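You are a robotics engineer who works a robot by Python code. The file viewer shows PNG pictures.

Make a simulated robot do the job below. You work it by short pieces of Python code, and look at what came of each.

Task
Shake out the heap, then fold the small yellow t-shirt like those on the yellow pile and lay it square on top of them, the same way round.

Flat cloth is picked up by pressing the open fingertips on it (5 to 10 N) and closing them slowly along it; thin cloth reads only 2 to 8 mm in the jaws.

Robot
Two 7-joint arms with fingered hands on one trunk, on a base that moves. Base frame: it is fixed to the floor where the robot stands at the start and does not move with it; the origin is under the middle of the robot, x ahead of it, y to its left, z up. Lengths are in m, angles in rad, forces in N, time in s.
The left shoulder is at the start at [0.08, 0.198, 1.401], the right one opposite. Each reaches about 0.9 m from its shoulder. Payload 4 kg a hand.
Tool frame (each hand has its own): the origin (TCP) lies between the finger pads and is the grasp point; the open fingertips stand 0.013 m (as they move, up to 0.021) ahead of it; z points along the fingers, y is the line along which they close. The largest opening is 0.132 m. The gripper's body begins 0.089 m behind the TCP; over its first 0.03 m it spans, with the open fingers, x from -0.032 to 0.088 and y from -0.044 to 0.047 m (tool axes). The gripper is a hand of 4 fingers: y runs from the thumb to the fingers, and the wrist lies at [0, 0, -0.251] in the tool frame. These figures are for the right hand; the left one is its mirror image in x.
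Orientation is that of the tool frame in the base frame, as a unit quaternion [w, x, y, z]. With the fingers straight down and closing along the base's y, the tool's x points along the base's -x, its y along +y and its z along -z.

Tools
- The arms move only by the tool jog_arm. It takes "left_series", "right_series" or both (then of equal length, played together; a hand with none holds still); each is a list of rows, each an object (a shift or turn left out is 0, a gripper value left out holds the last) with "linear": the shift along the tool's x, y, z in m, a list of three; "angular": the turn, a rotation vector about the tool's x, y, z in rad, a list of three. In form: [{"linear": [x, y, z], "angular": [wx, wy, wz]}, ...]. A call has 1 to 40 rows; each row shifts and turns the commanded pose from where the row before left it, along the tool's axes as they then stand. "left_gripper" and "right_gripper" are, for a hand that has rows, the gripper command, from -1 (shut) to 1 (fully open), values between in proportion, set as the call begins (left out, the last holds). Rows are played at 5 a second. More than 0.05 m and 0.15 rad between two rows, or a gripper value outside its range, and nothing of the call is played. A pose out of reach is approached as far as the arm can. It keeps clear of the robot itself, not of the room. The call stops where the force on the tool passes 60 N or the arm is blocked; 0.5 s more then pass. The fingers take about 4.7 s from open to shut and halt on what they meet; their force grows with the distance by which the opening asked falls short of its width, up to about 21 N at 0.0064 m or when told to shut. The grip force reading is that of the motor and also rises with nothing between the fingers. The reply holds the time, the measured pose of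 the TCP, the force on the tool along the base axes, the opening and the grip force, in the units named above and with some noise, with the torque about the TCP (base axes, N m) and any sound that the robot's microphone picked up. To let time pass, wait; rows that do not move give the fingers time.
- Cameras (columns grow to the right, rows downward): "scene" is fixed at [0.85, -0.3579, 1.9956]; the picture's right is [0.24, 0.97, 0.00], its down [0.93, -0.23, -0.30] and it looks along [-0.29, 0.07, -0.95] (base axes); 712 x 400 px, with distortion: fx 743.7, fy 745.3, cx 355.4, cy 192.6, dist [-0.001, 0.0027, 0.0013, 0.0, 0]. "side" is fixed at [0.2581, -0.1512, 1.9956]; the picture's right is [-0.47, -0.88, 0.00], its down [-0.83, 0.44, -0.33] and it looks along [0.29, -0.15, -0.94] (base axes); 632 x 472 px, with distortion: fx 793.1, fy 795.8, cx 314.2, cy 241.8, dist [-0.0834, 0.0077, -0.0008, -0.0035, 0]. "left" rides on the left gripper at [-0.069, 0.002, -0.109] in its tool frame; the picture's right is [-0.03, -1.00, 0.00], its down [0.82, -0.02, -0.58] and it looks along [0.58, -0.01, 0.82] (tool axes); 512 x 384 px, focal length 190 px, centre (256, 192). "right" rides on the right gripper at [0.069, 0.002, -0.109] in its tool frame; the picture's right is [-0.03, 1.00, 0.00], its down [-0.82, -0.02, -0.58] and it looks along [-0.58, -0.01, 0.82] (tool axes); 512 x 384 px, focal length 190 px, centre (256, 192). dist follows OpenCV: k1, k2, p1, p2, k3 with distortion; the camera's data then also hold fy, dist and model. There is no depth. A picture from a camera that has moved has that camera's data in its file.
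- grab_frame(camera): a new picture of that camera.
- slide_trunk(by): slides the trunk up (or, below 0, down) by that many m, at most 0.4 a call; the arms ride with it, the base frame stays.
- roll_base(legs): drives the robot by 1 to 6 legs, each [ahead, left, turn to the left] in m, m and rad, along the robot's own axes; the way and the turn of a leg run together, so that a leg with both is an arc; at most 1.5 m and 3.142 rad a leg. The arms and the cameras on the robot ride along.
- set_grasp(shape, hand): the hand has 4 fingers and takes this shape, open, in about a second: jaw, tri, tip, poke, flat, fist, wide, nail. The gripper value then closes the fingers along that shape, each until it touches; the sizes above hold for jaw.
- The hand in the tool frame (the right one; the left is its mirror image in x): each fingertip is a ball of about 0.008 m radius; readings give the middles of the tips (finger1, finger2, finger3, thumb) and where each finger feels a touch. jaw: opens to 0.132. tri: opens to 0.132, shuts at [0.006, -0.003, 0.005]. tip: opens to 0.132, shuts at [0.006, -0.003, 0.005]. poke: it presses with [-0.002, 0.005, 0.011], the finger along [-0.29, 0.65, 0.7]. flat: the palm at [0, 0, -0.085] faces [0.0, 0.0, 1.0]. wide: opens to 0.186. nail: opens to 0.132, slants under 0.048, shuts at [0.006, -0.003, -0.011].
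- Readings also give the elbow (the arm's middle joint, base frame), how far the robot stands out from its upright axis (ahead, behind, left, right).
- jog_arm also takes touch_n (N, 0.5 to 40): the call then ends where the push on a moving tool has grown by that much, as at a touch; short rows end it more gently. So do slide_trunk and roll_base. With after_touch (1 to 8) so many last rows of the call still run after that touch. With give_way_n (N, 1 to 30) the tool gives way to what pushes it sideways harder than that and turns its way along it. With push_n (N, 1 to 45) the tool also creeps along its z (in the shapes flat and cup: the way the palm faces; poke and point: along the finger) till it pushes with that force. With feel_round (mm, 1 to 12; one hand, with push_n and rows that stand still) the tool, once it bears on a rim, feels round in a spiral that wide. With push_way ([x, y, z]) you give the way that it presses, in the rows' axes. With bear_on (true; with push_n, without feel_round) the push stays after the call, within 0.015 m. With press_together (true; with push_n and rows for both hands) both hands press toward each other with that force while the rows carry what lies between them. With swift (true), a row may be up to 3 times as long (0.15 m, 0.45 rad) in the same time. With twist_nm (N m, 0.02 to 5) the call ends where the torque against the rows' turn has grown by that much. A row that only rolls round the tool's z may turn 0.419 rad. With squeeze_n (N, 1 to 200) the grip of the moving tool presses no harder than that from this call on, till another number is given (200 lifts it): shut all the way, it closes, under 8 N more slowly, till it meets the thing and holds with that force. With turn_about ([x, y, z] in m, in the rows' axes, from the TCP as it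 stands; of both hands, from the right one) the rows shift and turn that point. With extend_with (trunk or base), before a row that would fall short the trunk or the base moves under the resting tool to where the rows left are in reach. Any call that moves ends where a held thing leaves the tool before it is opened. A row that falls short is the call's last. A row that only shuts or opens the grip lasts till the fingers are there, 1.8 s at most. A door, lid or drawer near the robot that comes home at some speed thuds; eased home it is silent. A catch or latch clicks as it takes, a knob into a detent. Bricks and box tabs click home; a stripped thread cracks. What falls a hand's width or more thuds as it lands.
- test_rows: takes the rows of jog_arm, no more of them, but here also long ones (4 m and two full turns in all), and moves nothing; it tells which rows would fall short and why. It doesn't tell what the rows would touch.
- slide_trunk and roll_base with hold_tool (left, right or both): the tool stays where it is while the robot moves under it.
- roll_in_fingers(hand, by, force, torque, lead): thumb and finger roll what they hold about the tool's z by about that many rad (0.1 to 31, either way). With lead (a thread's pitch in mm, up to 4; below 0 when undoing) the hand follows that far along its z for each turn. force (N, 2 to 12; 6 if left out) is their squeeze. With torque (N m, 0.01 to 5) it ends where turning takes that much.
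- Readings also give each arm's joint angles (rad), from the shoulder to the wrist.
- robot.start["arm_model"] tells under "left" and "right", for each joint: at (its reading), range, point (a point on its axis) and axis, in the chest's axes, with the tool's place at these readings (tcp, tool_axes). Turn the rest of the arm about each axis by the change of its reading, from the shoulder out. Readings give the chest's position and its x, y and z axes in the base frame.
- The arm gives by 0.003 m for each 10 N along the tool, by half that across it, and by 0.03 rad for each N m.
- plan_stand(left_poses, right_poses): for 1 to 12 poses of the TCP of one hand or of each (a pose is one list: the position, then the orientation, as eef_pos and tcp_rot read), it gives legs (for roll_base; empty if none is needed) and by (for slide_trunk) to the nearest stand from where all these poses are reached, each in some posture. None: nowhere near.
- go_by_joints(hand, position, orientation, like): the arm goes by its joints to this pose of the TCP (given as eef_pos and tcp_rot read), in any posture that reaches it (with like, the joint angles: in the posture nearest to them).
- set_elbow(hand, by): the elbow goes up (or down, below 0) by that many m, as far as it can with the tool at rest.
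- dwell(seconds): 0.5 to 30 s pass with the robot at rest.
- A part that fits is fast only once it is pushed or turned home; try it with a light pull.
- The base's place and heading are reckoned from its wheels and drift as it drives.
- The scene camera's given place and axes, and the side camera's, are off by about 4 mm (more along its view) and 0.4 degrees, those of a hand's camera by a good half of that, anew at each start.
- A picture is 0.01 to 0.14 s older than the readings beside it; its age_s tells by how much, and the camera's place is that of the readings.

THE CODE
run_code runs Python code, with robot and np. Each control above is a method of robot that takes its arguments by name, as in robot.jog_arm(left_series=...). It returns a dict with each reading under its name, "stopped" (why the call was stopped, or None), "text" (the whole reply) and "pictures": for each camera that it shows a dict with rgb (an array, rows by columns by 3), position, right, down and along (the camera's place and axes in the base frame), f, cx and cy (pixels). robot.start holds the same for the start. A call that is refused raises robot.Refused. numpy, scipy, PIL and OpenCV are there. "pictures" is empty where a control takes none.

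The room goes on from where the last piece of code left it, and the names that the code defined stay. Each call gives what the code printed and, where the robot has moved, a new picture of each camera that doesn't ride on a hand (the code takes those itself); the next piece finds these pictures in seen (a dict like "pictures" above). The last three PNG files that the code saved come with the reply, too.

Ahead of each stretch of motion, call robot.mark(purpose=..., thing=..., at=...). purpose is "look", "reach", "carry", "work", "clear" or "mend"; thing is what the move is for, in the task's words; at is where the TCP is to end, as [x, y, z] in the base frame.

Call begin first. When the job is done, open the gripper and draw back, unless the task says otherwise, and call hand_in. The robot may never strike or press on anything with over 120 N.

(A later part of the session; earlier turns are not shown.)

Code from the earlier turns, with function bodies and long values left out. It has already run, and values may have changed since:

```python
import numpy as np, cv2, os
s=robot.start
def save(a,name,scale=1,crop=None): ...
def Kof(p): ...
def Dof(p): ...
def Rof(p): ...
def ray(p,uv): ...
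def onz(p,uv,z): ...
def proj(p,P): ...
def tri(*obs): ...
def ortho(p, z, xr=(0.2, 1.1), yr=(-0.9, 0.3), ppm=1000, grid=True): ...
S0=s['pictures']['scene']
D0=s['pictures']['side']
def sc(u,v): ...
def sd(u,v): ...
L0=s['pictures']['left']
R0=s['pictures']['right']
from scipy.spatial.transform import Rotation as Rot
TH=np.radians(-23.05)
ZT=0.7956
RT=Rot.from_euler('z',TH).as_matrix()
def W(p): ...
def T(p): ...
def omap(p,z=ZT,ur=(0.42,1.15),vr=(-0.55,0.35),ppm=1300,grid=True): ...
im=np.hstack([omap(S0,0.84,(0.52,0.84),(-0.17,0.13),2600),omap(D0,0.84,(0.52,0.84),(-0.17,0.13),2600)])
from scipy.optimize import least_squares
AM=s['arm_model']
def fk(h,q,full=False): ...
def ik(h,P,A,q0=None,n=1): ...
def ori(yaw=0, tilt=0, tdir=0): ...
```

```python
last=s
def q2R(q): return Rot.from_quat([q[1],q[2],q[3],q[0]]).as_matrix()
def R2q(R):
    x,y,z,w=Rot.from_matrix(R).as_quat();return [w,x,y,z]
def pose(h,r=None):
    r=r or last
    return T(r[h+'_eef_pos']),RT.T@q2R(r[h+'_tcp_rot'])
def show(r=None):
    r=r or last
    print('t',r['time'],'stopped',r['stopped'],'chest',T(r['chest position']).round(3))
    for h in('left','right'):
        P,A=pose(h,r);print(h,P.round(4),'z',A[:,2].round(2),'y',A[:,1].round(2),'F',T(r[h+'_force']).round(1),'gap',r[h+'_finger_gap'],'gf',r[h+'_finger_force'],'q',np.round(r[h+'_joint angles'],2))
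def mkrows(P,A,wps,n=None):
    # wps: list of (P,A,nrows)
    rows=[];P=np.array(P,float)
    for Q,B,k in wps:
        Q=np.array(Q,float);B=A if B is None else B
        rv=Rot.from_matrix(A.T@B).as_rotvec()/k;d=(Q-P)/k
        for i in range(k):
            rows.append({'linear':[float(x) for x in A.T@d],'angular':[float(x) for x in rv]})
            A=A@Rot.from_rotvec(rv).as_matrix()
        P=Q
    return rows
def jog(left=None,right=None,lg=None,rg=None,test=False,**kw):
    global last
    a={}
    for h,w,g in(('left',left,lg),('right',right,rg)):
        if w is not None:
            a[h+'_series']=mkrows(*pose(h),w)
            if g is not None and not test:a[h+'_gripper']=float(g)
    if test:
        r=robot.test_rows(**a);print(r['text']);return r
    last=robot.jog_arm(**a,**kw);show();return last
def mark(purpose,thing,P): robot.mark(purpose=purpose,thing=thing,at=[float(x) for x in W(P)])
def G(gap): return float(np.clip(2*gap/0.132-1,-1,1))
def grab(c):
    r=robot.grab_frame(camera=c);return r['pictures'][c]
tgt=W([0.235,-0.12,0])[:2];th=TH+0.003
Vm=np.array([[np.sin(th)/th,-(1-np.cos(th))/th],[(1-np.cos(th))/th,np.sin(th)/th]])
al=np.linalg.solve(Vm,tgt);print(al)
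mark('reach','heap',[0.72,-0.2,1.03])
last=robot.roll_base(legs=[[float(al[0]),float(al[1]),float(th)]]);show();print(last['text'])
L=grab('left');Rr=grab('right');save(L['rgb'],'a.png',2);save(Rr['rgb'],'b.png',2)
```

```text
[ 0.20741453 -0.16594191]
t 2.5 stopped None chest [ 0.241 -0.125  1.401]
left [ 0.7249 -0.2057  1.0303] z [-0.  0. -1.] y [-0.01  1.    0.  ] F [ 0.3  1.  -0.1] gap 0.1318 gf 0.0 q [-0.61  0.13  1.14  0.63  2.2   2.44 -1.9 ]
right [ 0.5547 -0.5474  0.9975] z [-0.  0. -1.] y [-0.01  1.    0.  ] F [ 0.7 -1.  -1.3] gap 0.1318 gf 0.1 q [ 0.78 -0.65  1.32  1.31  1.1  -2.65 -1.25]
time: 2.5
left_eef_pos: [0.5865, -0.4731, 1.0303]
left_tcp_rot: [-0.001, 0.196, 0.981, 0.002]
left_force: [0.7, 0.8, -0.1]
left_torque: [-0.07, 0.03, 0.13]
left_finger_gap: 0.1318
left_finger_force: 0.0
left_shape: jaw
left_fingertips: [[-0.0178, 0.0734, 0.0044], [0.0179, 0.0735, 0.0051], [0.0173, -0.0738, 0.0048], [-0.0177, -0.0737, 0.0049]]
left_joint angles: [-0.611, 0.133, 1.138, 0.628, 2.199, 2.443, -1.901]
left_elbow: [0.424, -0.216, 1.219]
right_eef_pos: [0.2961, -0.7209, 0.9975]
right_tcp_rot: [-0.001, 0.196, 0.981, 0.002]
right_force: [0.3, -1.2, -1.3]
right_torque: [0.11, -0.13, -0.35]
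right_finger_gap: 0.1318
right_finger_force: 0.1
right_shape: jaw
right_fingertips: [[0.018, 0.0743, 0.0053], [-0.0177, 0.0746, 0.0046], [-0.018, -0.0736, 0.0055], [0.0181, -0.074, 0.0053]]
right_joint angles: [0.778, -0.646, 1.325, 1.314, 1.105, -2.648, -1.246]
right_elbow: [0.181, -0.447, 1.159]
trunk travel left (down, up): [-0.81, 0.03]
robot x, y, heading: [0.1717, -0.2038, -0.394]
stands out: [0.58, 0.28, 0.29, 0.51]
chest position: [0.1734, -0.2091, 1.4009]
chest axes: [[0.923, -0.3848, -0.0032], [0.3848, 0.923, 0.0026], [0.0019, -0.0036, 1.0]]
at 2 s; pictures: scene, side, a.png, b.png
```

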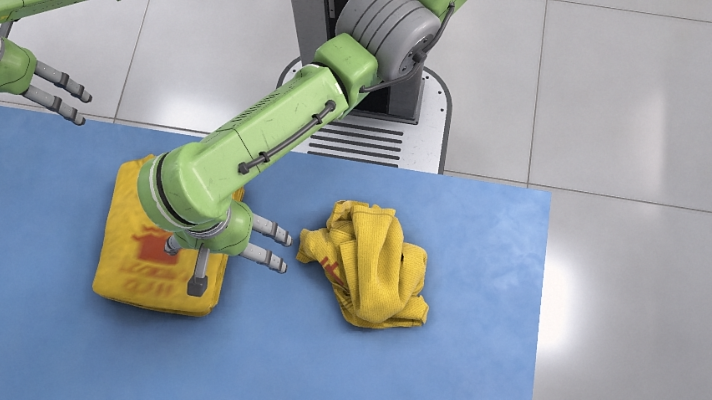

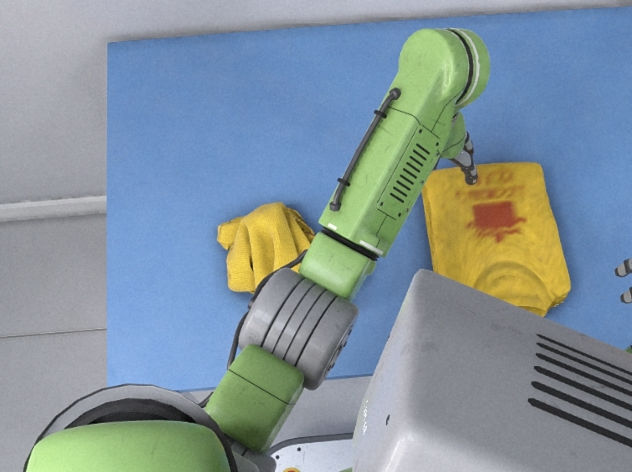

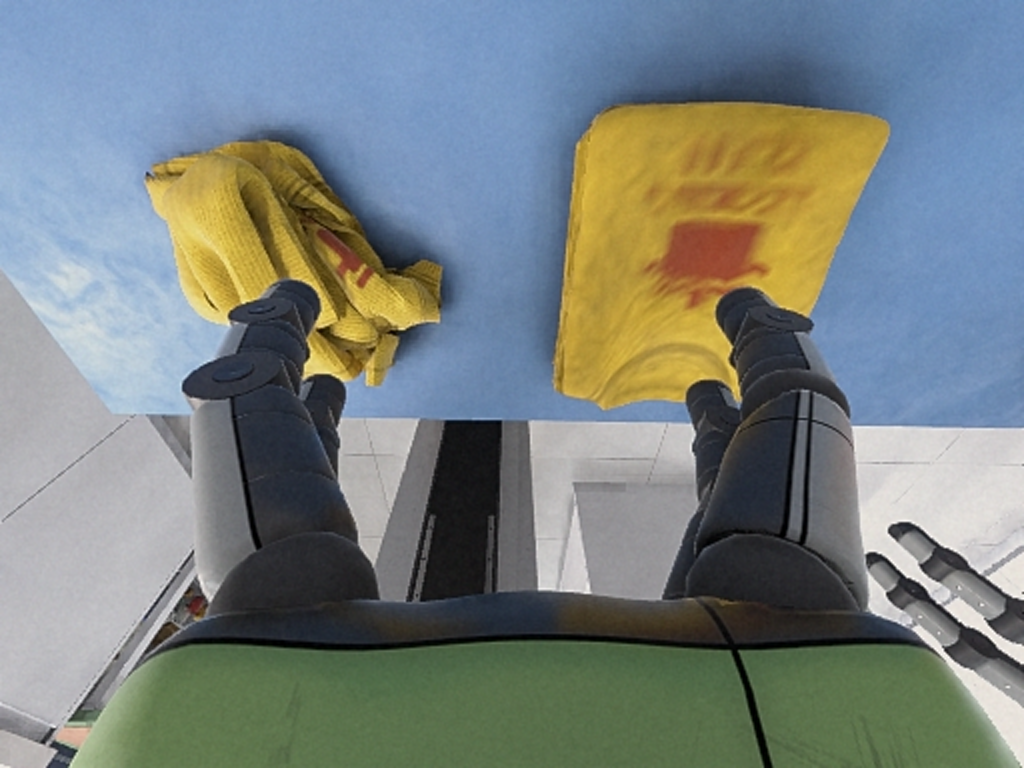

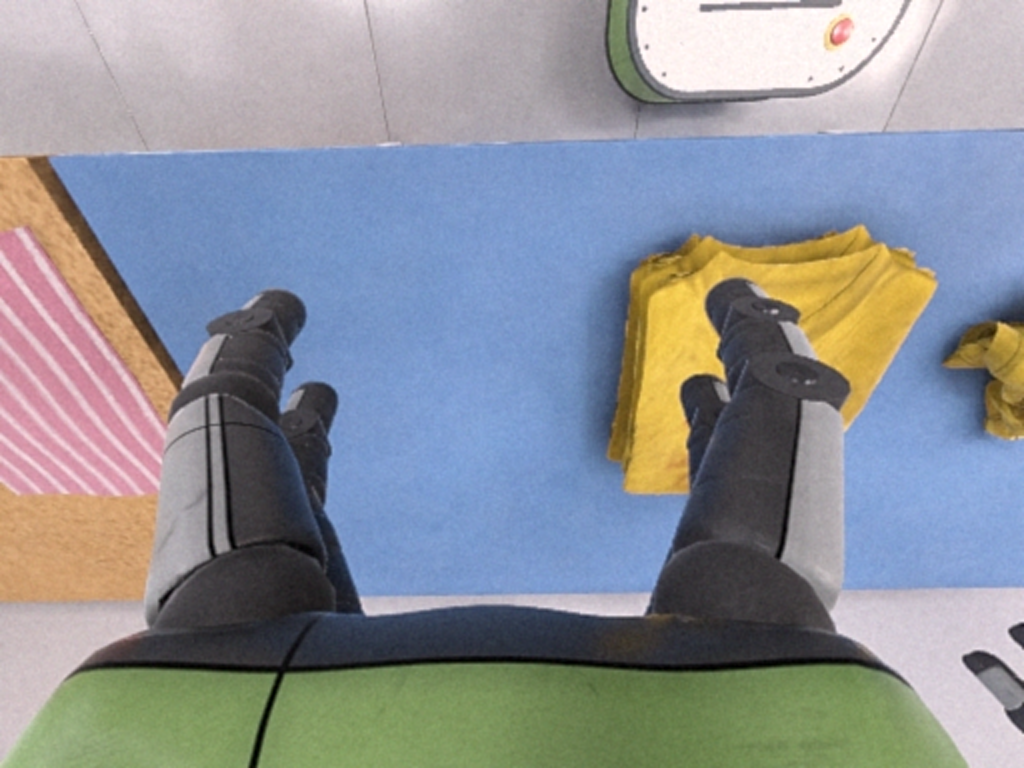

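```python
L1=L
save(np.hstack([omap(L,0.855,(0.5,0.88),(-0.52,-0.16),2000),omap(S0,0.855,(0.5,0.88),(-0.52,-0.16),2000)]),'a.png')
out=[]
for z in(0.83,0.845,0.86):
    out.append(np.hstack([omap(p,z,(0.55,0.7),(-0.13,0.08),2400) for p in(S0,D0,L0)]))
save(np.vstack(out),'b.png')
save(np.hstack([omap(p,0.835,(0.55,0.8),(-0.16,0.1),3000,False) for p in(L1,L0)]),'c.png')
print(T(onz(L,(56,207),ZT)),T(onz(L,(510,214),ZT)),T(onz(Rr,(24,78),ZT)),T(onz(Rr,(510,64),ZT)),T([0.555,0.044,0]))
```

```text
[0.48802704 0.26246732 0.7956    ] [ 0.50489602 -0.82326993  0.7956    ] [ 0.50243481 -0.87152584  0.7956    ] [ 0.49835609 -0.20028385  0.7956    ] [0.49346325 0.25778872 0.        ]
at 2 s; pictures: a.png, b.png, c.png
```

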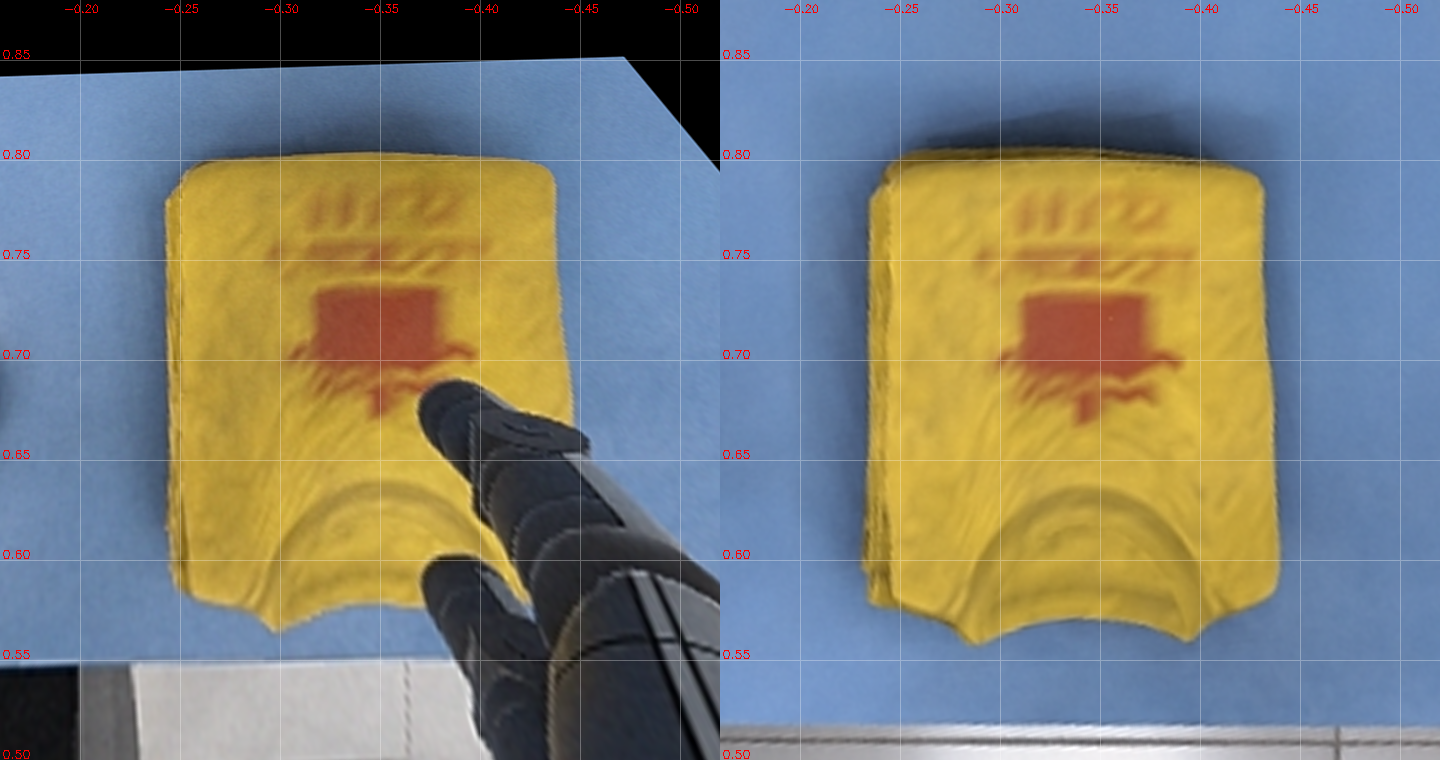

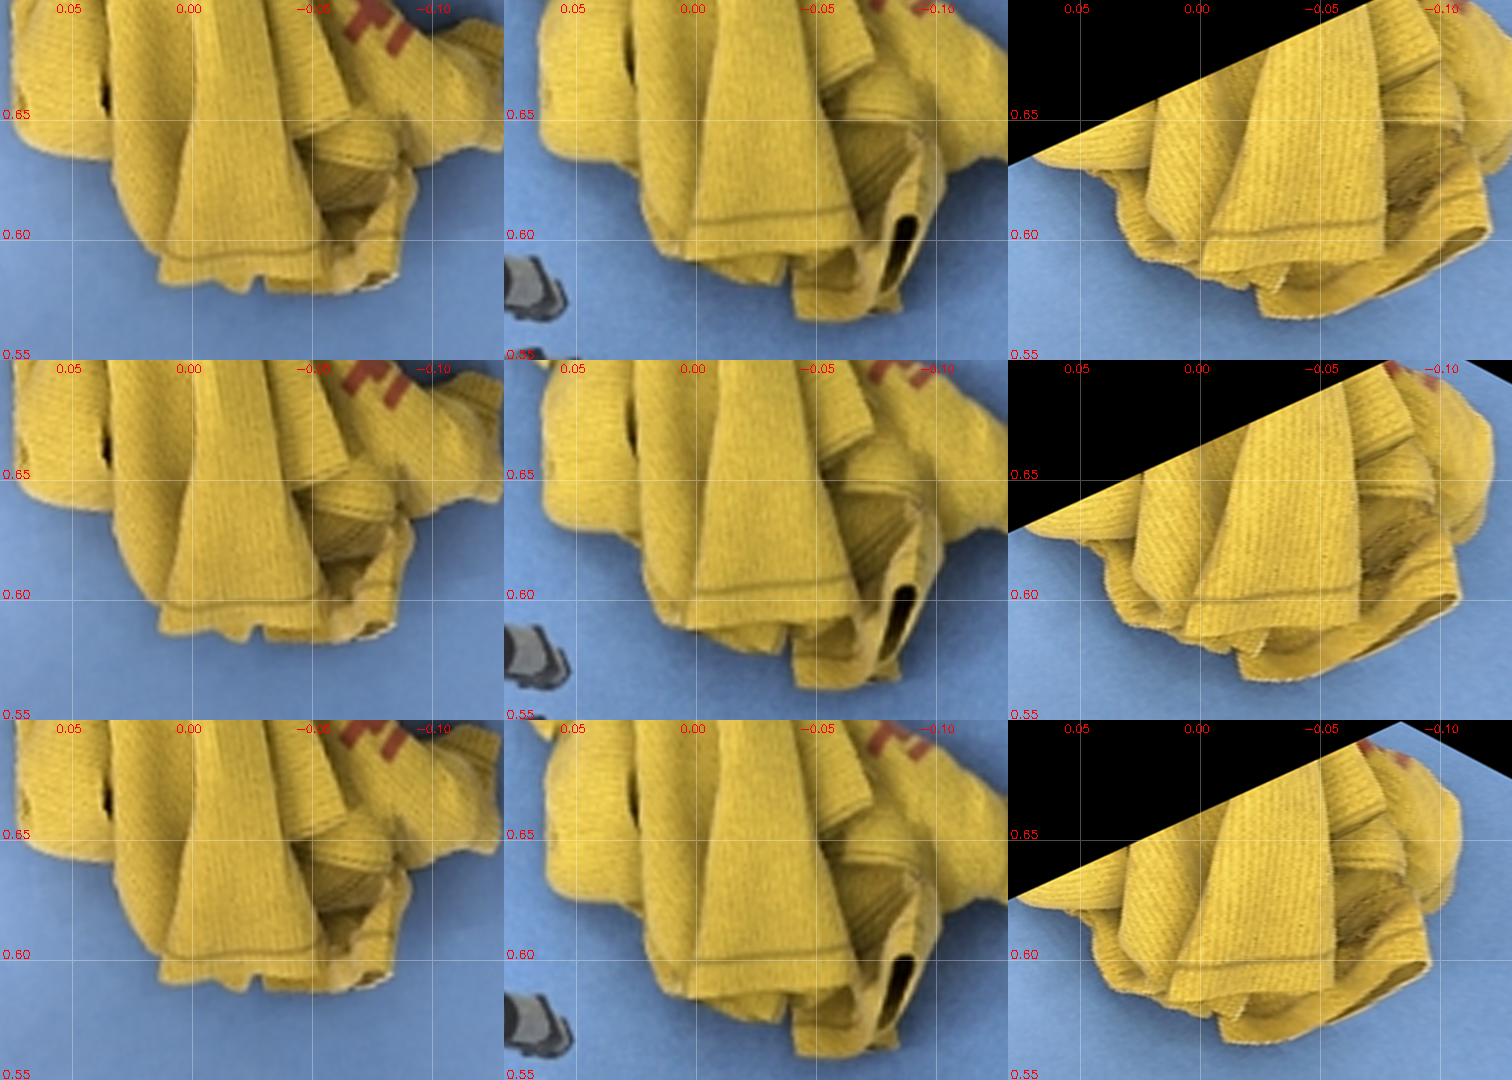

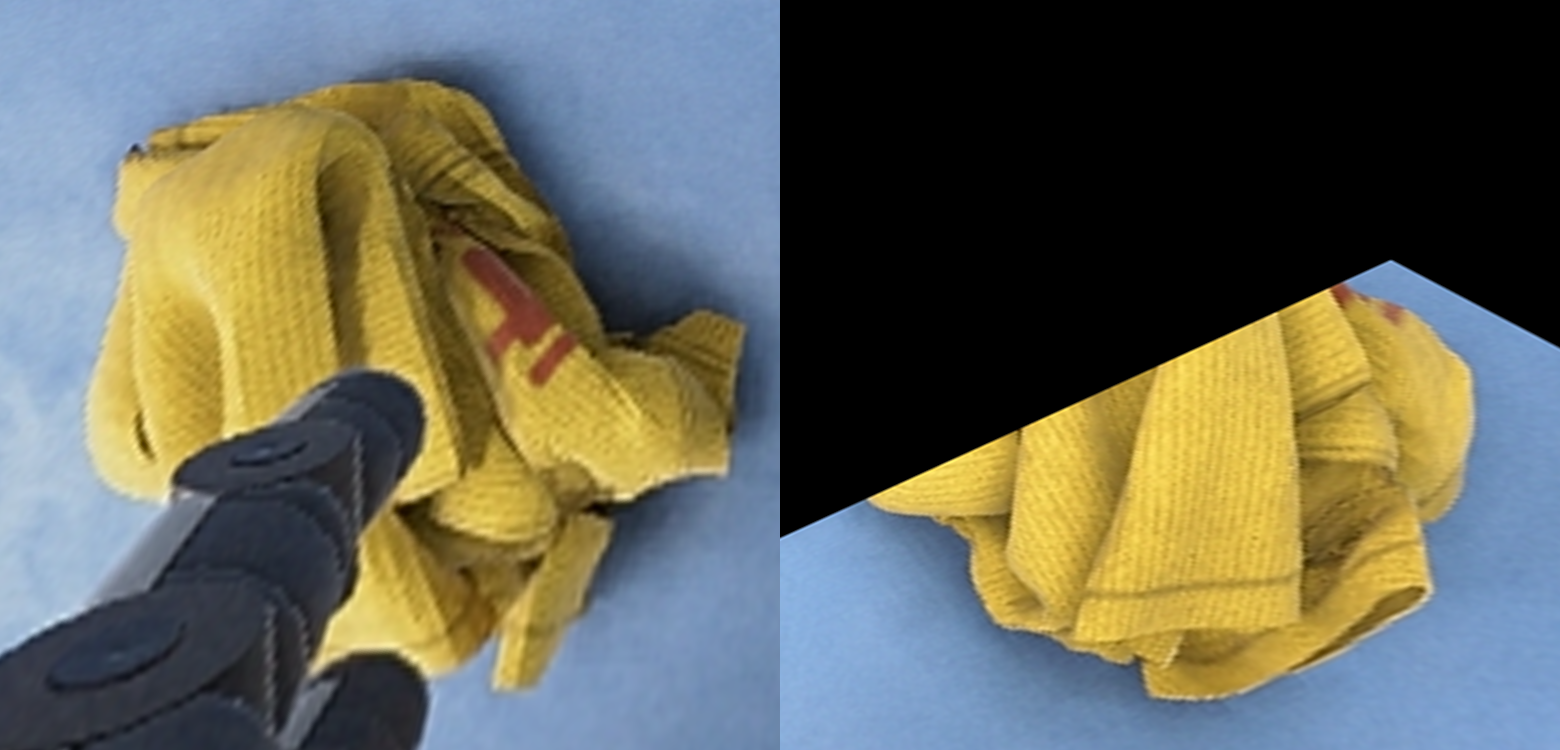

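```python
A0=ori(0)
jog(left=[([0.618,-0.022,0.92],A0,8),([0.618,-0.022,0.836],A0,3),([0.64,-0.022,1.05],ori(0,15),6),([0.72,-0.02,1.42],ori(0,75),12)],test=True)
mark('reach','heap',[0.618,-0.022,0.836])
jog(left=[([0.63,-0.04,0.96],A0,7),([0.618,-0.022,0.90],A0,3)],lg=G(0.074))
L=grab('left');save(L['rgb'],'a.png',2)
```

```text
every row is in reach
left fingertips at the last pose, as now bent (base frame): [[0.692, -0.232, 1.437], [0.683, -0.228, 1.402], [0.625, -0.364, 1.403], [0.634, -0.368, 1.437]]
t 4.9 stopped None chest [ 0.238 -0.121  1.401]
left [ 0.6163 -0.0205  0.9011] z [ 0. -0. -1.] y [ 0.  1. -0.] F [0.3 0.2 0.6] gap 0.0745 gf 0.1 q [-0.32 -0.68  1.19  1.22  2.41  2.14 -2.  ]
right [ 0.5531 -0.5454  0.9989] z [-0. -0. -1.] y [-0.01  1.   -0.  ] F [-0.9 -1.2 -0.6] gap 0.1318 gf 0.1 q [ 0.78 -0.64  1.32  1.31  1.1  -2.65 -1.24]
at 5 s; pictures: scene, side, a.png
```

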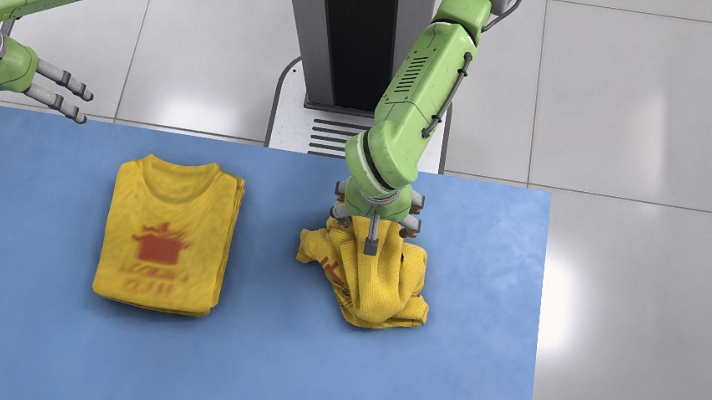

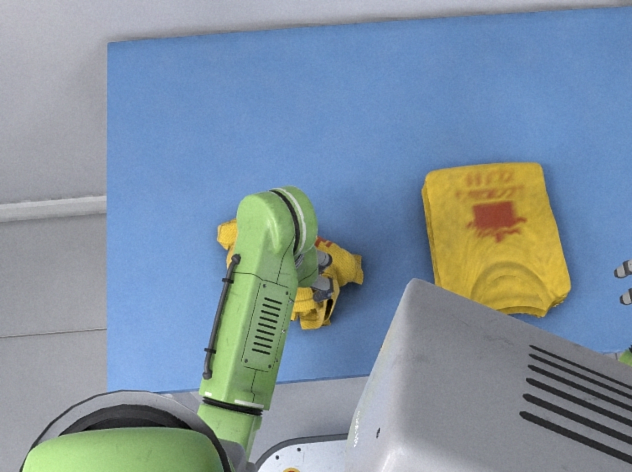

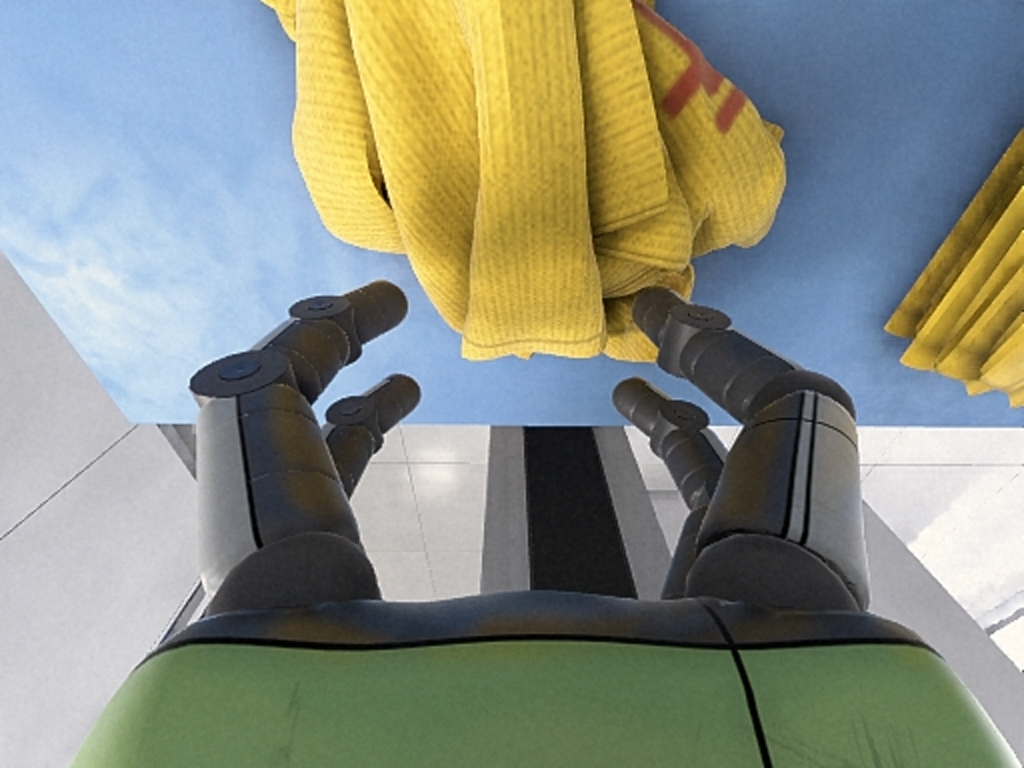

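```python
jog(left=[([0.617,-0.022,0.838],A0,5)])
P,_=pose('left')
jog(left=[(P,None,1)],lg=-1)
print(last['left_fingertips'])
P,_=pose('left')
if last['left_finger_gap']>0.012 or last['left_finger_force']<10: jog(left=[(P,None,4)],lg=-1)
print(last['text'])
L=grab('left');save(L['rgb'],'a.png',2)
```

```text
t 7.0 stopped None chest [ 0.238 -0.122  1.401]
left [ 0.6165 -0.0216  0.8385] z [ 0. -0. -1.] y [ 0.  1. -0.] F [-0.8  0.9  0.6] gap 0.0745 gf 0.0 q [-0.32 -0.58  1.    1.16  2.52  1.93 -1.88]
right [ 0.5532 -0.5456  0.9987] z [-0.  0. -1.] y [-0.01  1.    0.  ] F [-0.9 -1.  -0.5] gap 0.1318 gf 0.1 q [ 0.78 -0.64  1.32  1.31  1.1  -2.65 -1.24]
t 10.3 stopped None chest [ 0.238 -0.122  1.401]
left [ 0.6162 -0.0215  0.8378] z [ 0. -0. -1.] y [ 0.  1. -0.] F [-0.8  0.   0.2] gap 0.0 gf 21.0 q [-0.32 -0.58  1.    1.16  2.52  1.92 -1.88]
right [ 0.5532 -0.5456  0.9987] z [-0.  0. -1.] y [-0.01  1.    0.  ] F [-0.7 -1.1 -0.6] gap 0.1318 gf 0.1 q [ 0.78 -0.64  1.32  1.31  1.1  -2.65 -1.24]
[[-0.0178, 0.0136, 0.0064], [0.018, 0.0097, 0.0066], [0.0182, -0.0094, 0.0065], [-0.0177, -0.006, 0.0058]]
time: 10.3
left_eef_pos: [0.5586, -0.2611, 0.8378]
left_tcp_rot: [0.0, 0.2, 0.98, -0.001]
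left_force: [-0.7, 0.3, 0.2]
left_mean force: [-0.58, 0.63, 0.3]
left_torque: [-0.01, -0.21, 0.15]
left_finger_gap: 0.0
left_finger_force: 21.0
left_shape: jaw
left_fingertips: [[-0.0178, 0.0136, 0.0064], [0.018, 0.0097, 0.0066], [0.0182, -0.0094, 0.0065], [-0.0177, -0.006, 0.0058]]
left_joint angles: [-0.321, -0.579, 1.004, 1.157, 2.522, 1.925, -1.88]
left_elbow: [0.328, -0.059, 1.122]
right_eef_pos: [0.2954, -0.7186, 0.9987]
right_tcp_rot: [-0.001, 0.196, 0.981, 0.001]
right_force: [-1.1, -0.7, -0.6]
right_mean force: [-1.13, -0.63, -0.57]
right_torque: [-0.04, -0.43, -0.34]
right_finger_gap: 0.1318
right_finger_force: 0.1
right_shape: jaw
right_fingertips: [[0.018, 0.0743, 0.0053], [-0.0177, 0.0746, 0.0046], [-0.018, -0.0736, 0.0055], [0.0181, -0.074, 0.0053]]
right_joint angles: [0.778, -0.642, 1.323, 1.311, 1.103, -2.648, -1.244]
right_elbow: [0.181, -0.448, 1.159]
left joints allow a turn about the tool's z of: [1.222, -4.887]
trunk travel left (down, up): [-0.81, 0.03]
robot x, y, heading: [0.1716, -0.2036, -0.394]
stands out: [0.48, 0.28, 0.3, 0.51]
chest position: [0.1716, -0.2053, 1.4009]
chest axes: [[0.923, -0.3847, -0.001], [0.3847, 0.923, 0.0006], [0.0007, -0.0009, 1.0]]
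at 10 s; pictures: scene, side, a.png
```

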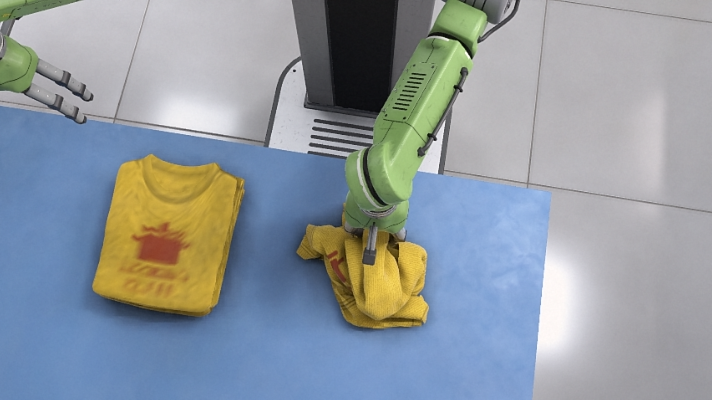

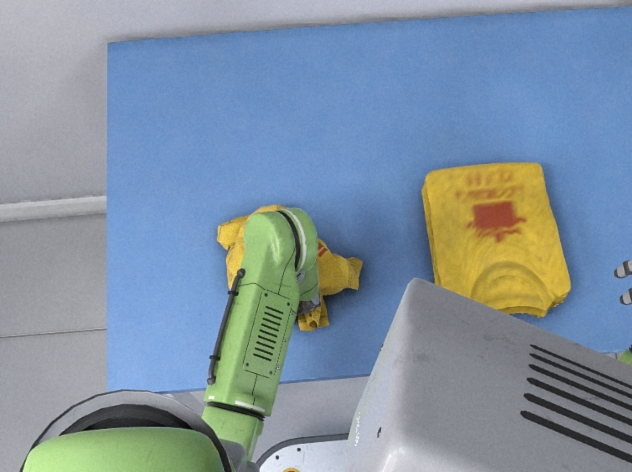

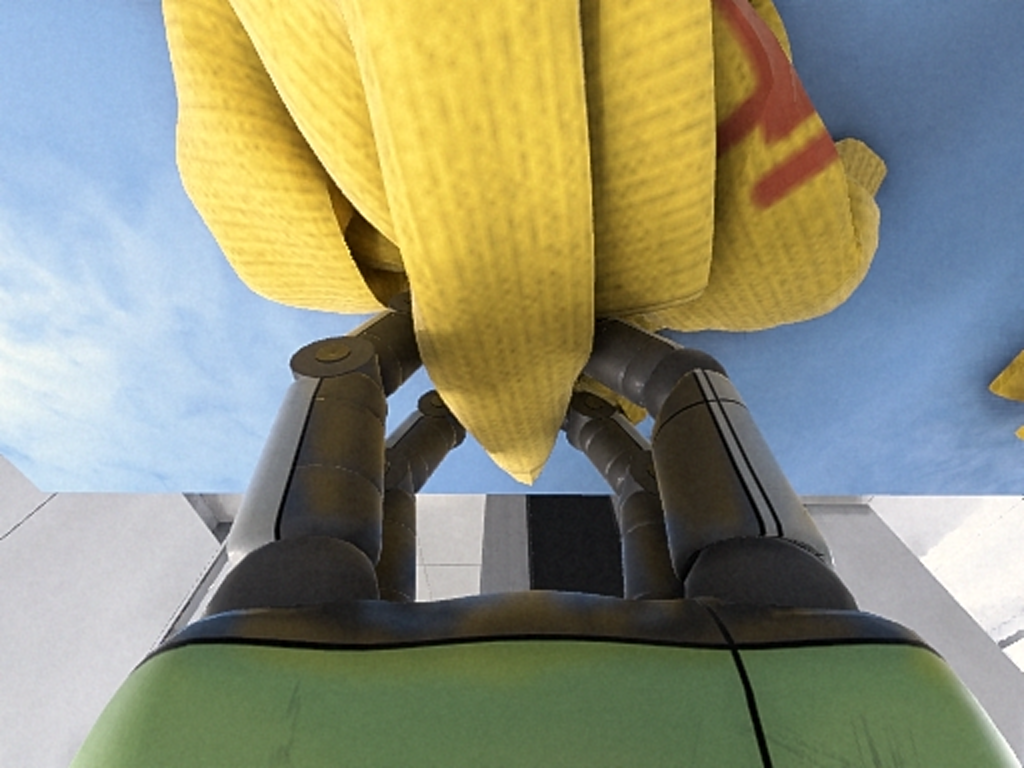

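```python
lw=[([0.64,-0.022,1.0],ori(0,10),6),([0.72,0.0,1.40],ori(0,70),12)]
rw=[([0.60,-0.45,1.06],ori(20,15,20),6),([0.64,-0.26,1.10],ori(65,45,65),12)]
r=jog(left=lw,right=rw,test=True)
if 'every row is in reach' in r['text']:
    mark('work','heap',[0.72,0,1.40])
    jog(left=lw,right=rw)
    L=grab('left');Rr=grab('right');save(L['rgb'],'a.png',2);save(Rr['rgb'][::-1,::-1].copy(),'b.png',2)
```

```text
right hand would fall short: row 7, 8 (row 7: the arm would meet the robot's body; short by 0.006 m and 0.035 rad; another posture of the arm reaches the last pose; with extend_with the robot looks for a place from which the rows are in reach)
left fingertips at the last pose, as now bent (base frame): [[0.679, -0.276, 1.415], [0.666, -0.275, 1.381], [0.658, -0.293, 1.381], [0.671, -0.295, 1.415]]
right fingertips at the last pose, as now bent (base frame): [[0.43, -0.44, 1.084], [0.449, -0.423, 1.11], [0.548, -0.534, 1.11], [0.529, -0.551, 1.084]]
at 10 s; pictures: scene, side
```

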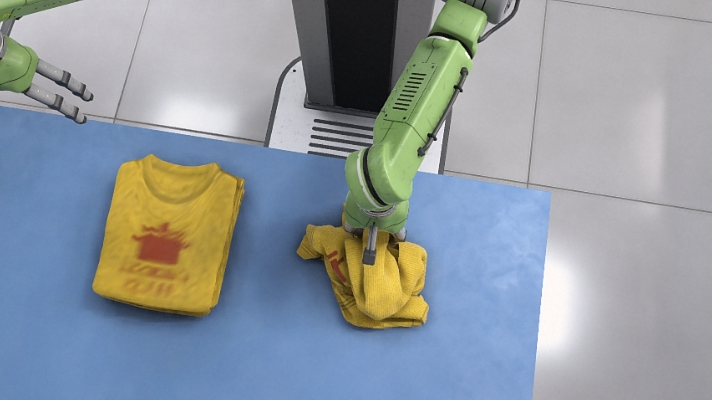

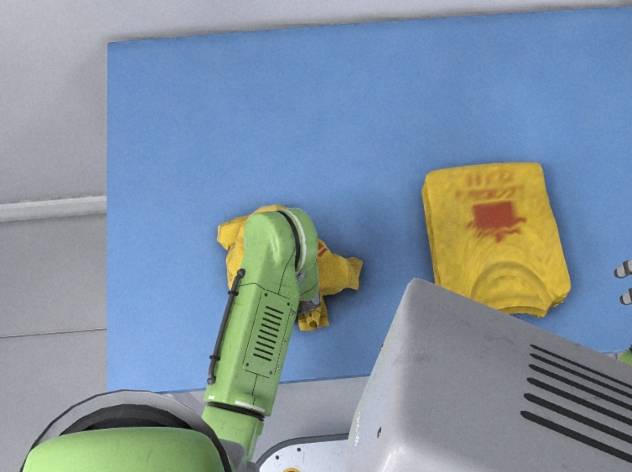

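```python
rw=[([0.68,-0.45,1.04],ori(20,12,30),6),([0.70,-0.25,1.08],ori(70,45,70),12)]
r=jog(left=lw,right=rw,test=True)
if 'every row is in reach' in r['text']:
    mark('work','heap',[0.72,0,1.40])
    jog(left=lw,right=rw)
    L=grab('left');Rr=grab('right');save(L['rgb'],'a.png',2);save(Rr['rgb'][::-1,::-1].copy(),'b.png',2)
```

```text
every row is in reach
left fingertips at the last pose, as now bent (base frame): [[0.679, -0.276, 1.415], [0.666, -0.275, 1.381], [0.658, -0.293, 1.381], [0.671, -0.295, 1.415]]
right fingertips at the last pose, as now bent (base frame): [[0.486, -0.46, 1.064], [0.503, -0.441, 1.089], [0.611, -0.542, 1.089], [0.594, -0.561, 1.064]]
t 14.7 stopped None chest [ 0.238 -0.121  1.398]
left [ 0.7208 -0.0016  1.4005] z [ 0.94  0.   -0.35] y [-0.    1.    0.01] F [-2.3 -0.2 -2.3] gap 0.0 gf 20.9 q [-0.45 -0.62  1.65  1.83  2.04  2.04 -2.14]
right [ 0.6999 -0.2497  1.0803] z [ 0.24  0.66 -0.71] y [-0.94  0.34 -0.  ] F [-1.2 -0.4  1.4] gap 0.1318 gf 0.0 q [ 0.3  -0.59  1.3   1.31  1.7  -2.35 -1.9 ]
at 15 s; pictures: scene, side, a.png, b.png
```

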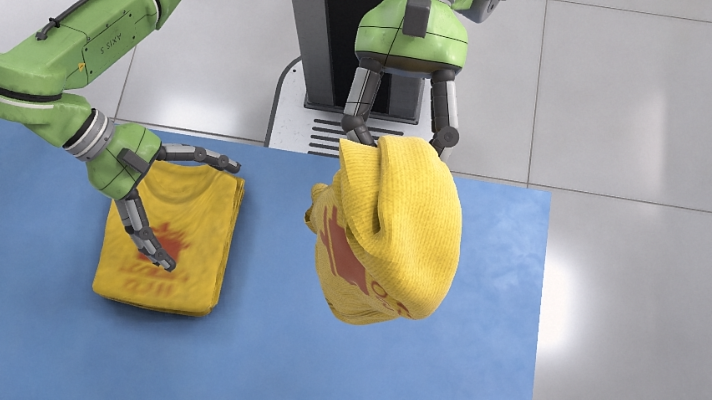

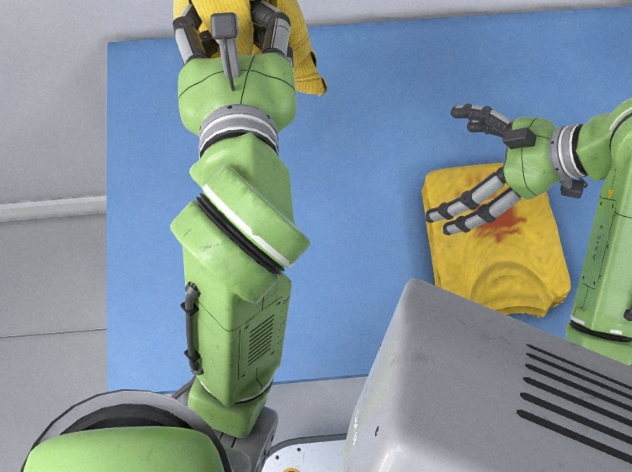

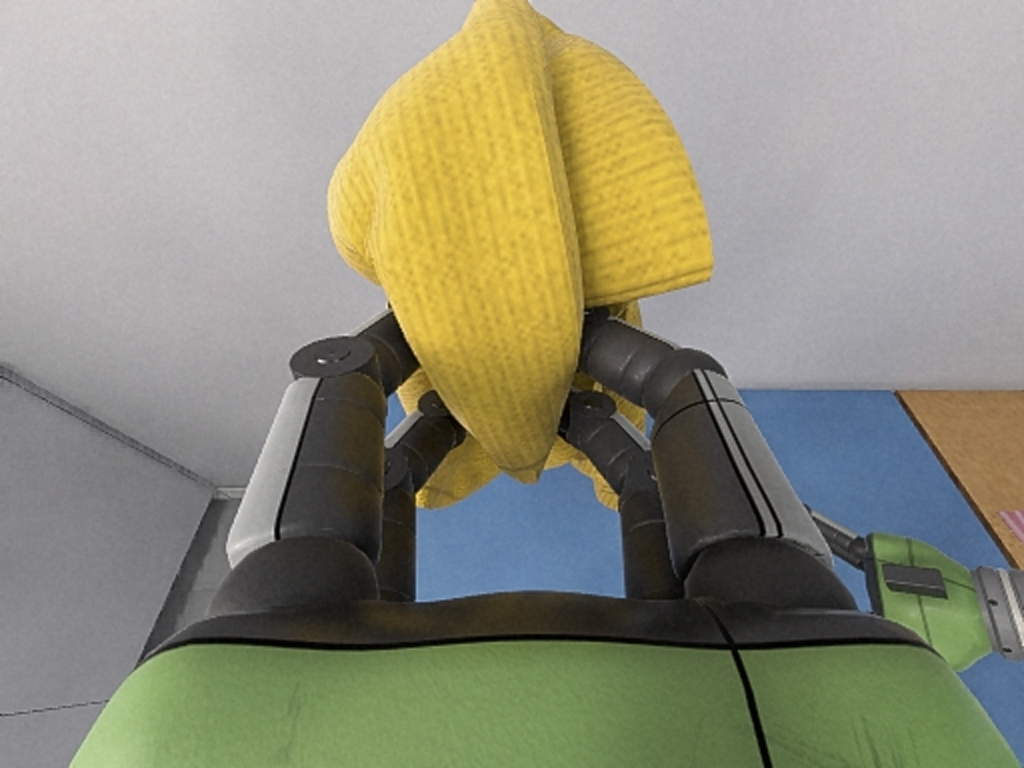

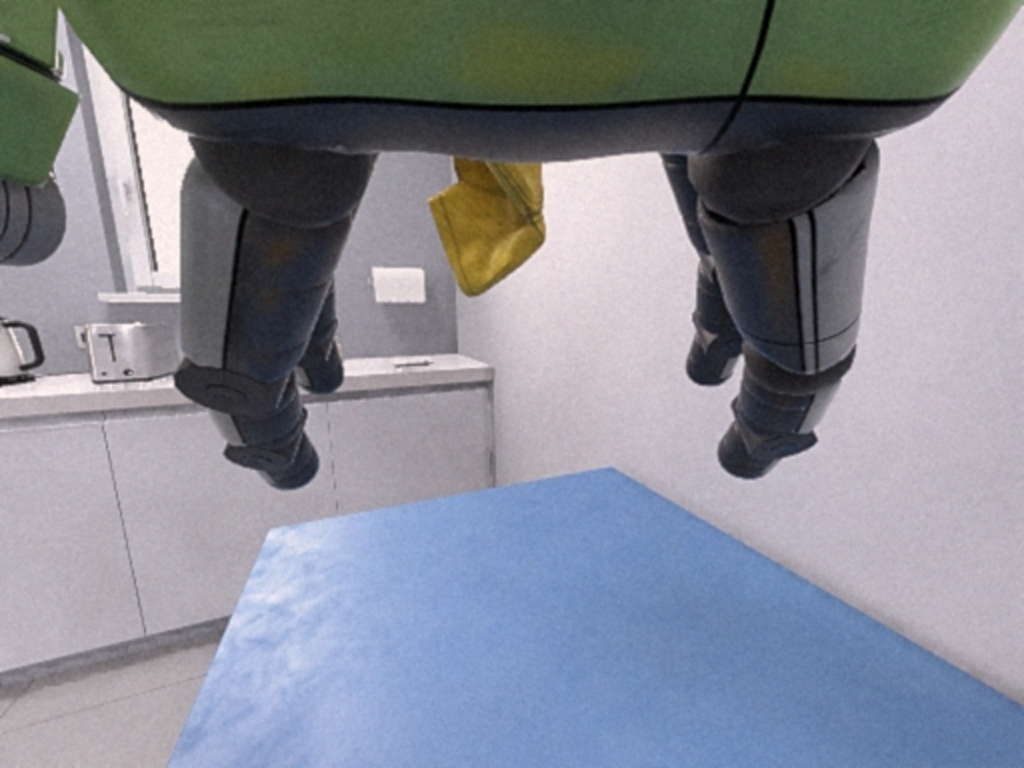

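```python
Sc=seen['scene'];Sd=seen['side']
def rotcrop(p,crop,sc): 
    a=p['rgb'][::-1,::-1][crop[1]:crop[3],crop[0]:crop[2]];return cv2.resize(a,None,fx=sc,fy=sc,interpolation=cv2.INTER_CUBIC)
def epi(p,uv,p2,im,col=(255,0,0),off=(0,0),sc=1):
    o,d=ray(p,uv);pts=proj(p2,[o+d*t for t in np.arange(0.1,1.3,0.005)])
    for u,v in pts:
        if abs(u)<2000: cv2.circle(im,(int((u-off[0]+.5)*sc),int((v-off[1]+.5)*sc)),1,col,-1)
def big(p,crop,sc): return cv2.resize(p['rgb'][crop[1]:crop[3],crop[0]:crop[2]],None,fx=sc,fy=sc,interpolation=cv2.INTER_CUBIC)
a=big(Sc,(280,120,480,340),4);b=big(Sd,(160,0,360,120),5);c=big(L,(170,160,350,280),5)
for uv,col in(((296.5,283.5),(255,0,0)),((276,236),(0,255,0)),((240,268),(0,0,255))):
    epi(Rr,uv,Sc,a,col,(280,120),4);epi(Rr,uv,Sd,b,col,(160,0),5);epi(Rr,uv,L,c,col,(170,160),5)
save(a,'a.png');save(np.hstack([b,c]),'b.png');save(rotcrop(Rr,(190,60,300,160),8),'c.png')
```

```text
at 15 s; pictures: a.png, b.png, c.png
```

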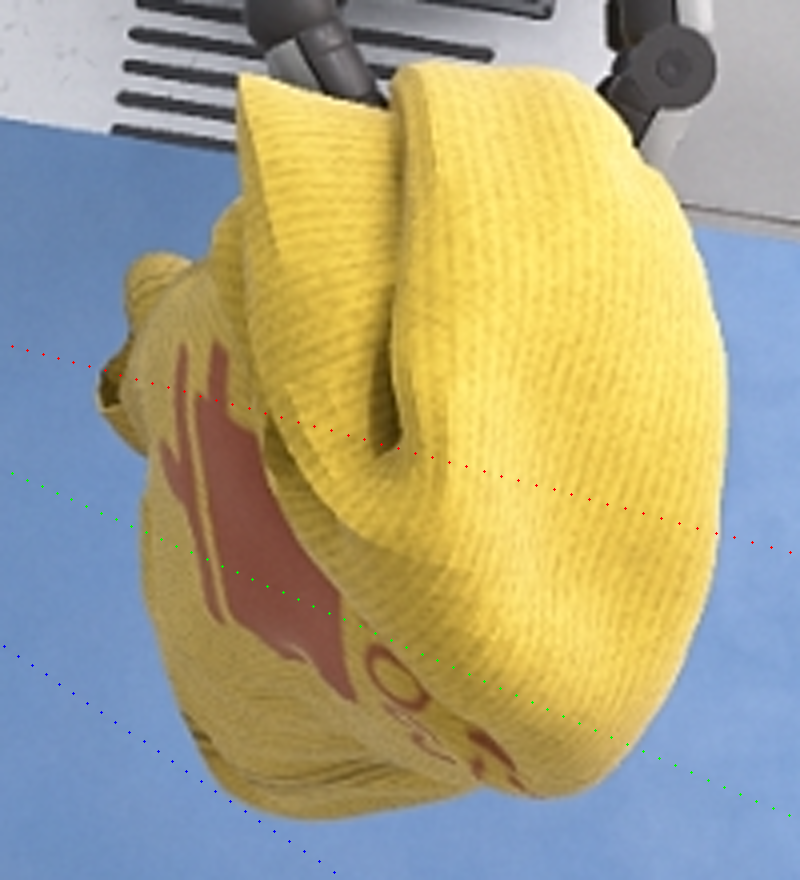

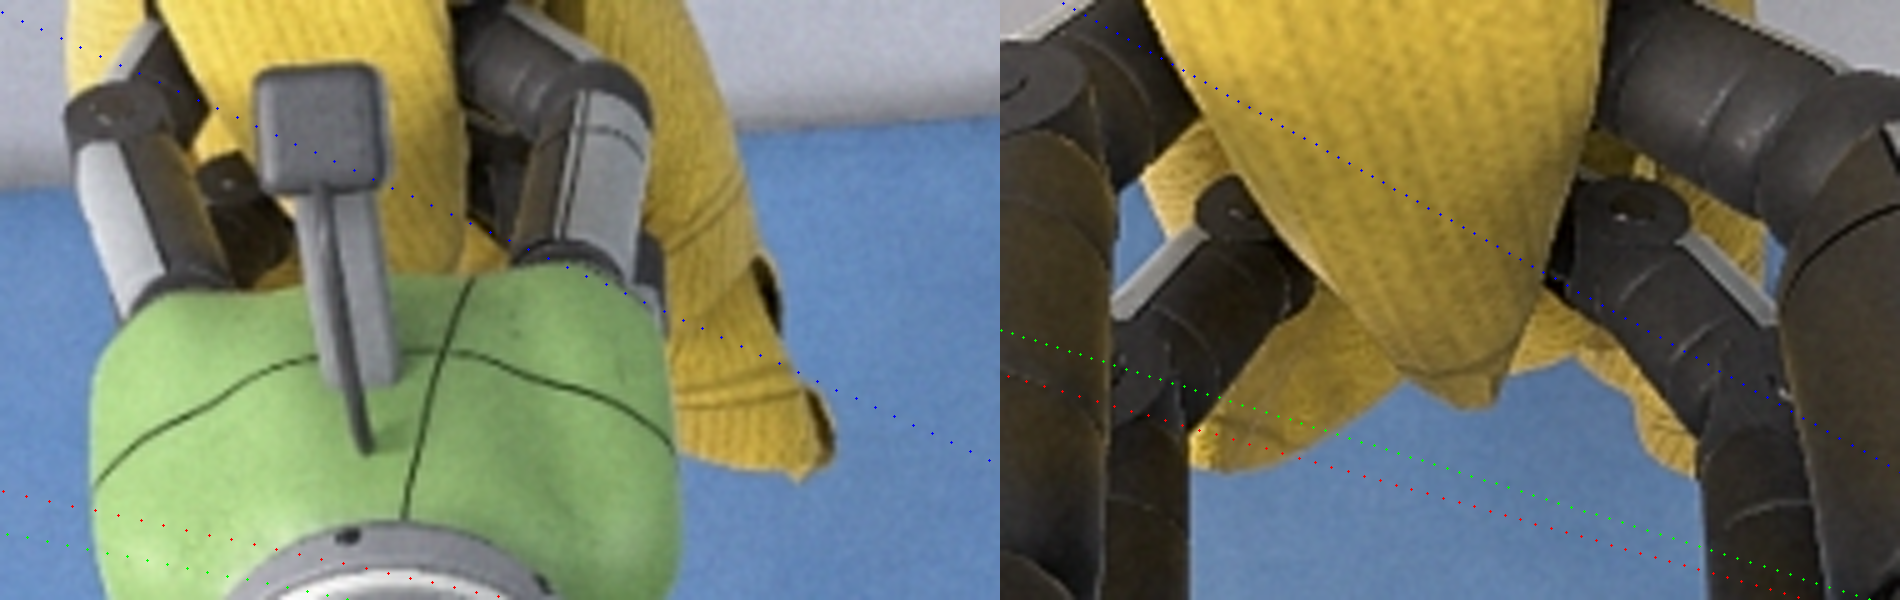

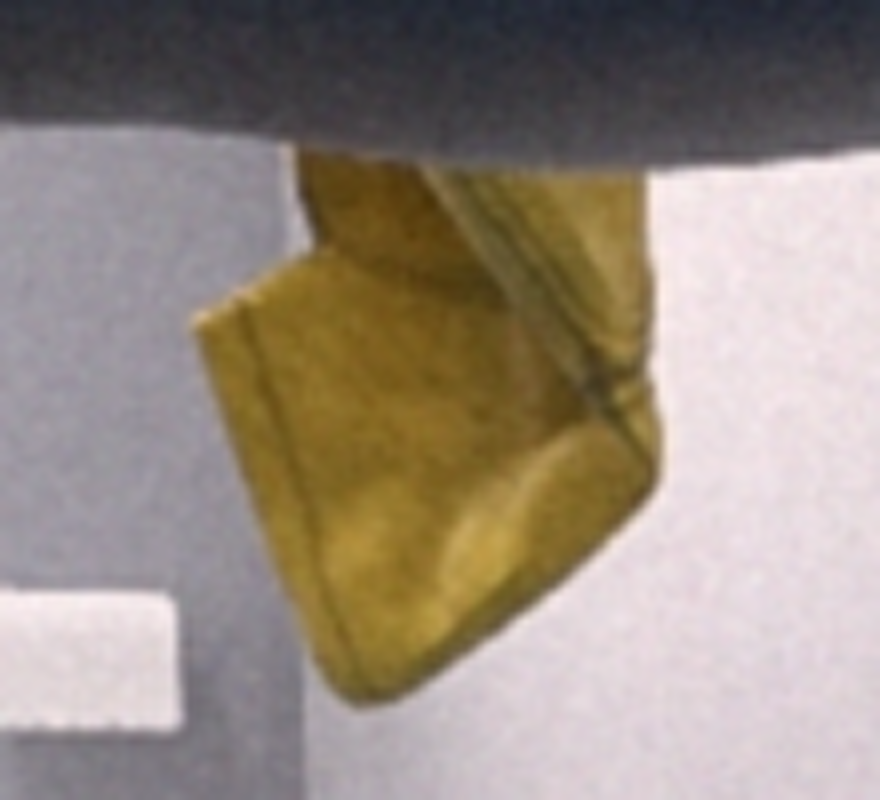

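```python
def trT(*o):
    X,e=tri(*o);return T(X).round(3),round(float(e),4)
print('shoulder',trT((Rr,(239.1,266)),(Sc,(333.7,316))))
print('shoulder seam end',trT((Rr,(245,274)),(Sc,(280+200/4,120+740/4))))
print('sleeve corner',trT((Rr,(296.5,283)),(L,(170+200/5,160+440/5))))
print('sleeve tip',trT((Rr,(276,236)),(L,(170+210/5,160+460/5))),trT((Rr,(276,236)),(L,(170+290/5,160+440/5))))
print('collar tip',trT((Sd,(160+805/5,478/5)),(Sc,(280+150/4,120+255/4))),trT((Sd,(160+765/5,290/5)),(Sc,(280+105/4,120+385/4))))
print('collar L',trT((Sd,(160+805/5,478/5)),(L,(170+690/5,160+470/5))))
print(T(Rr['position']))
for uv in[(239.1,266),(245,274),(266,300),(276,236),(296.5,283)]:
    o,d=ray(Rr,uv);o=T(o);d=T(d);print(uv,[(o+d*(v-o[1])/d[1]).round(3) for v in(-0.05,0,0.05)])
```

```text
shoulder (array([ 0.816, -0.039,  1.181]), 0.0016)
shoulder seam end (array([ 0.805, -0.043,  1.193]), 0.0005)
sleeve corner (array([0.732, 0.062, 1.23 ]), 0.0014)
sleeve tip (array([0.766, 0.077, 1.131]), 0.0119) (array([0.766, 0.048, 1.131]), 0.004)
collar tip (array([ 0.701, -0.075,  1.284]), 0.004) (array([ 0.739, -0.075,  1.295]), 0.0003)
collar L (array([ 0.724, -0.079,  1.238]), 0.0037)
[ 0.65572517 -0.36771847  1.1079    ]
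(239.1, 266) [array([ 0.812, -0.05 ,  1.179]), array([0.837, 0.   , 1.19 ]), array([0.862, 0.05 , 1.201])]
(245, 274) [array([ 0.801, -0.05 ,  1.191]), array([0.824, 0.   , 1.204]), array([0.847, 0.05 , 1.217])]
(266, 300) [array([ 0.764, -0.05 ,  1.229]), array([0.781, 0.   , 1.248]), array([0.798, 0.05 , 1.267])]
(276, 236) [array([ 0.743, -0.05 ,  1.127]), array([0.757, 0.   , 1.13 ]), array([0.771, 0.05 , 1.133])]
(296.5, 283) [array([ 0.713, -0.05 ,  1.198]), array([0.722, 0.   , 1.212]), array([0.731, 0.05 , 1.227])]
at 15 s; pictures: none, as the robot has not moved
```

```python
def frame(z,x):
    z=np.array(z,float);z/=np.linalg.norm(z);x=np.array(x,float);x-=z*(x@z);x/=np.linalg.norm(x);return np.stack([x,np.cross(z,x),z],1)
Ag=frame([0.08,1,0.1],[0.6,0,-0.8]);Pg=np.array([0.799,-0.025,1.198])
rw=[(Pg-0.10*Ag[:,2],Ag,11)]
print(Ag.round(2))
r=jog(right=rw+[(Pg,Ag,4)],test=True)
if 'every row is in reach' in r['text']:
    mark('reach','small yellow t-shirt',Pg)
    jog(right=rw,rg=G(0.085))
    R2=grab('right');save(R2['rgb'][::-1,::-1].copy(),'b.png',2)
```

```text
[[ 0.6  -0.79  0.08]
 [ 0.03  0.12  0.99]
 [-0.8  -0.6   0.1 ]]
every row is in reach
right fingertips at the last pose, as now bent (base frame): [[0.687, -0.304, 1.14], [0.667, -0.296, 1.169], [0.768, -0.359, 1.257], [0.788, -0.366, 1.228]]
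t 21.2 stopped None chest [ 0.239 -0.121  1.398]
left [ 0.7213 -0.0015  1.4001] z [ 0.94  0.   -0.35] y [-0.  1.  0.] F [-1.9 -0.2 -1.9] gap 0.0 gf 21.1 q [-0.45 -0.62  1.65  1.83  2.04  2.04 -2.14]
right [ 0.7912 -0.1244  1.1876] z [0.07 0.99 0.1 ] y [-0.79  0.12 -0.6 ] F [ 0.7 -0.6 -1.2] gap 0.0839 gf 0.0 q [ 0.13  0.02  0.79  0.96  2.31 -1.95 -2.96]
at 22 s; pictures: scene, side, b.png
```

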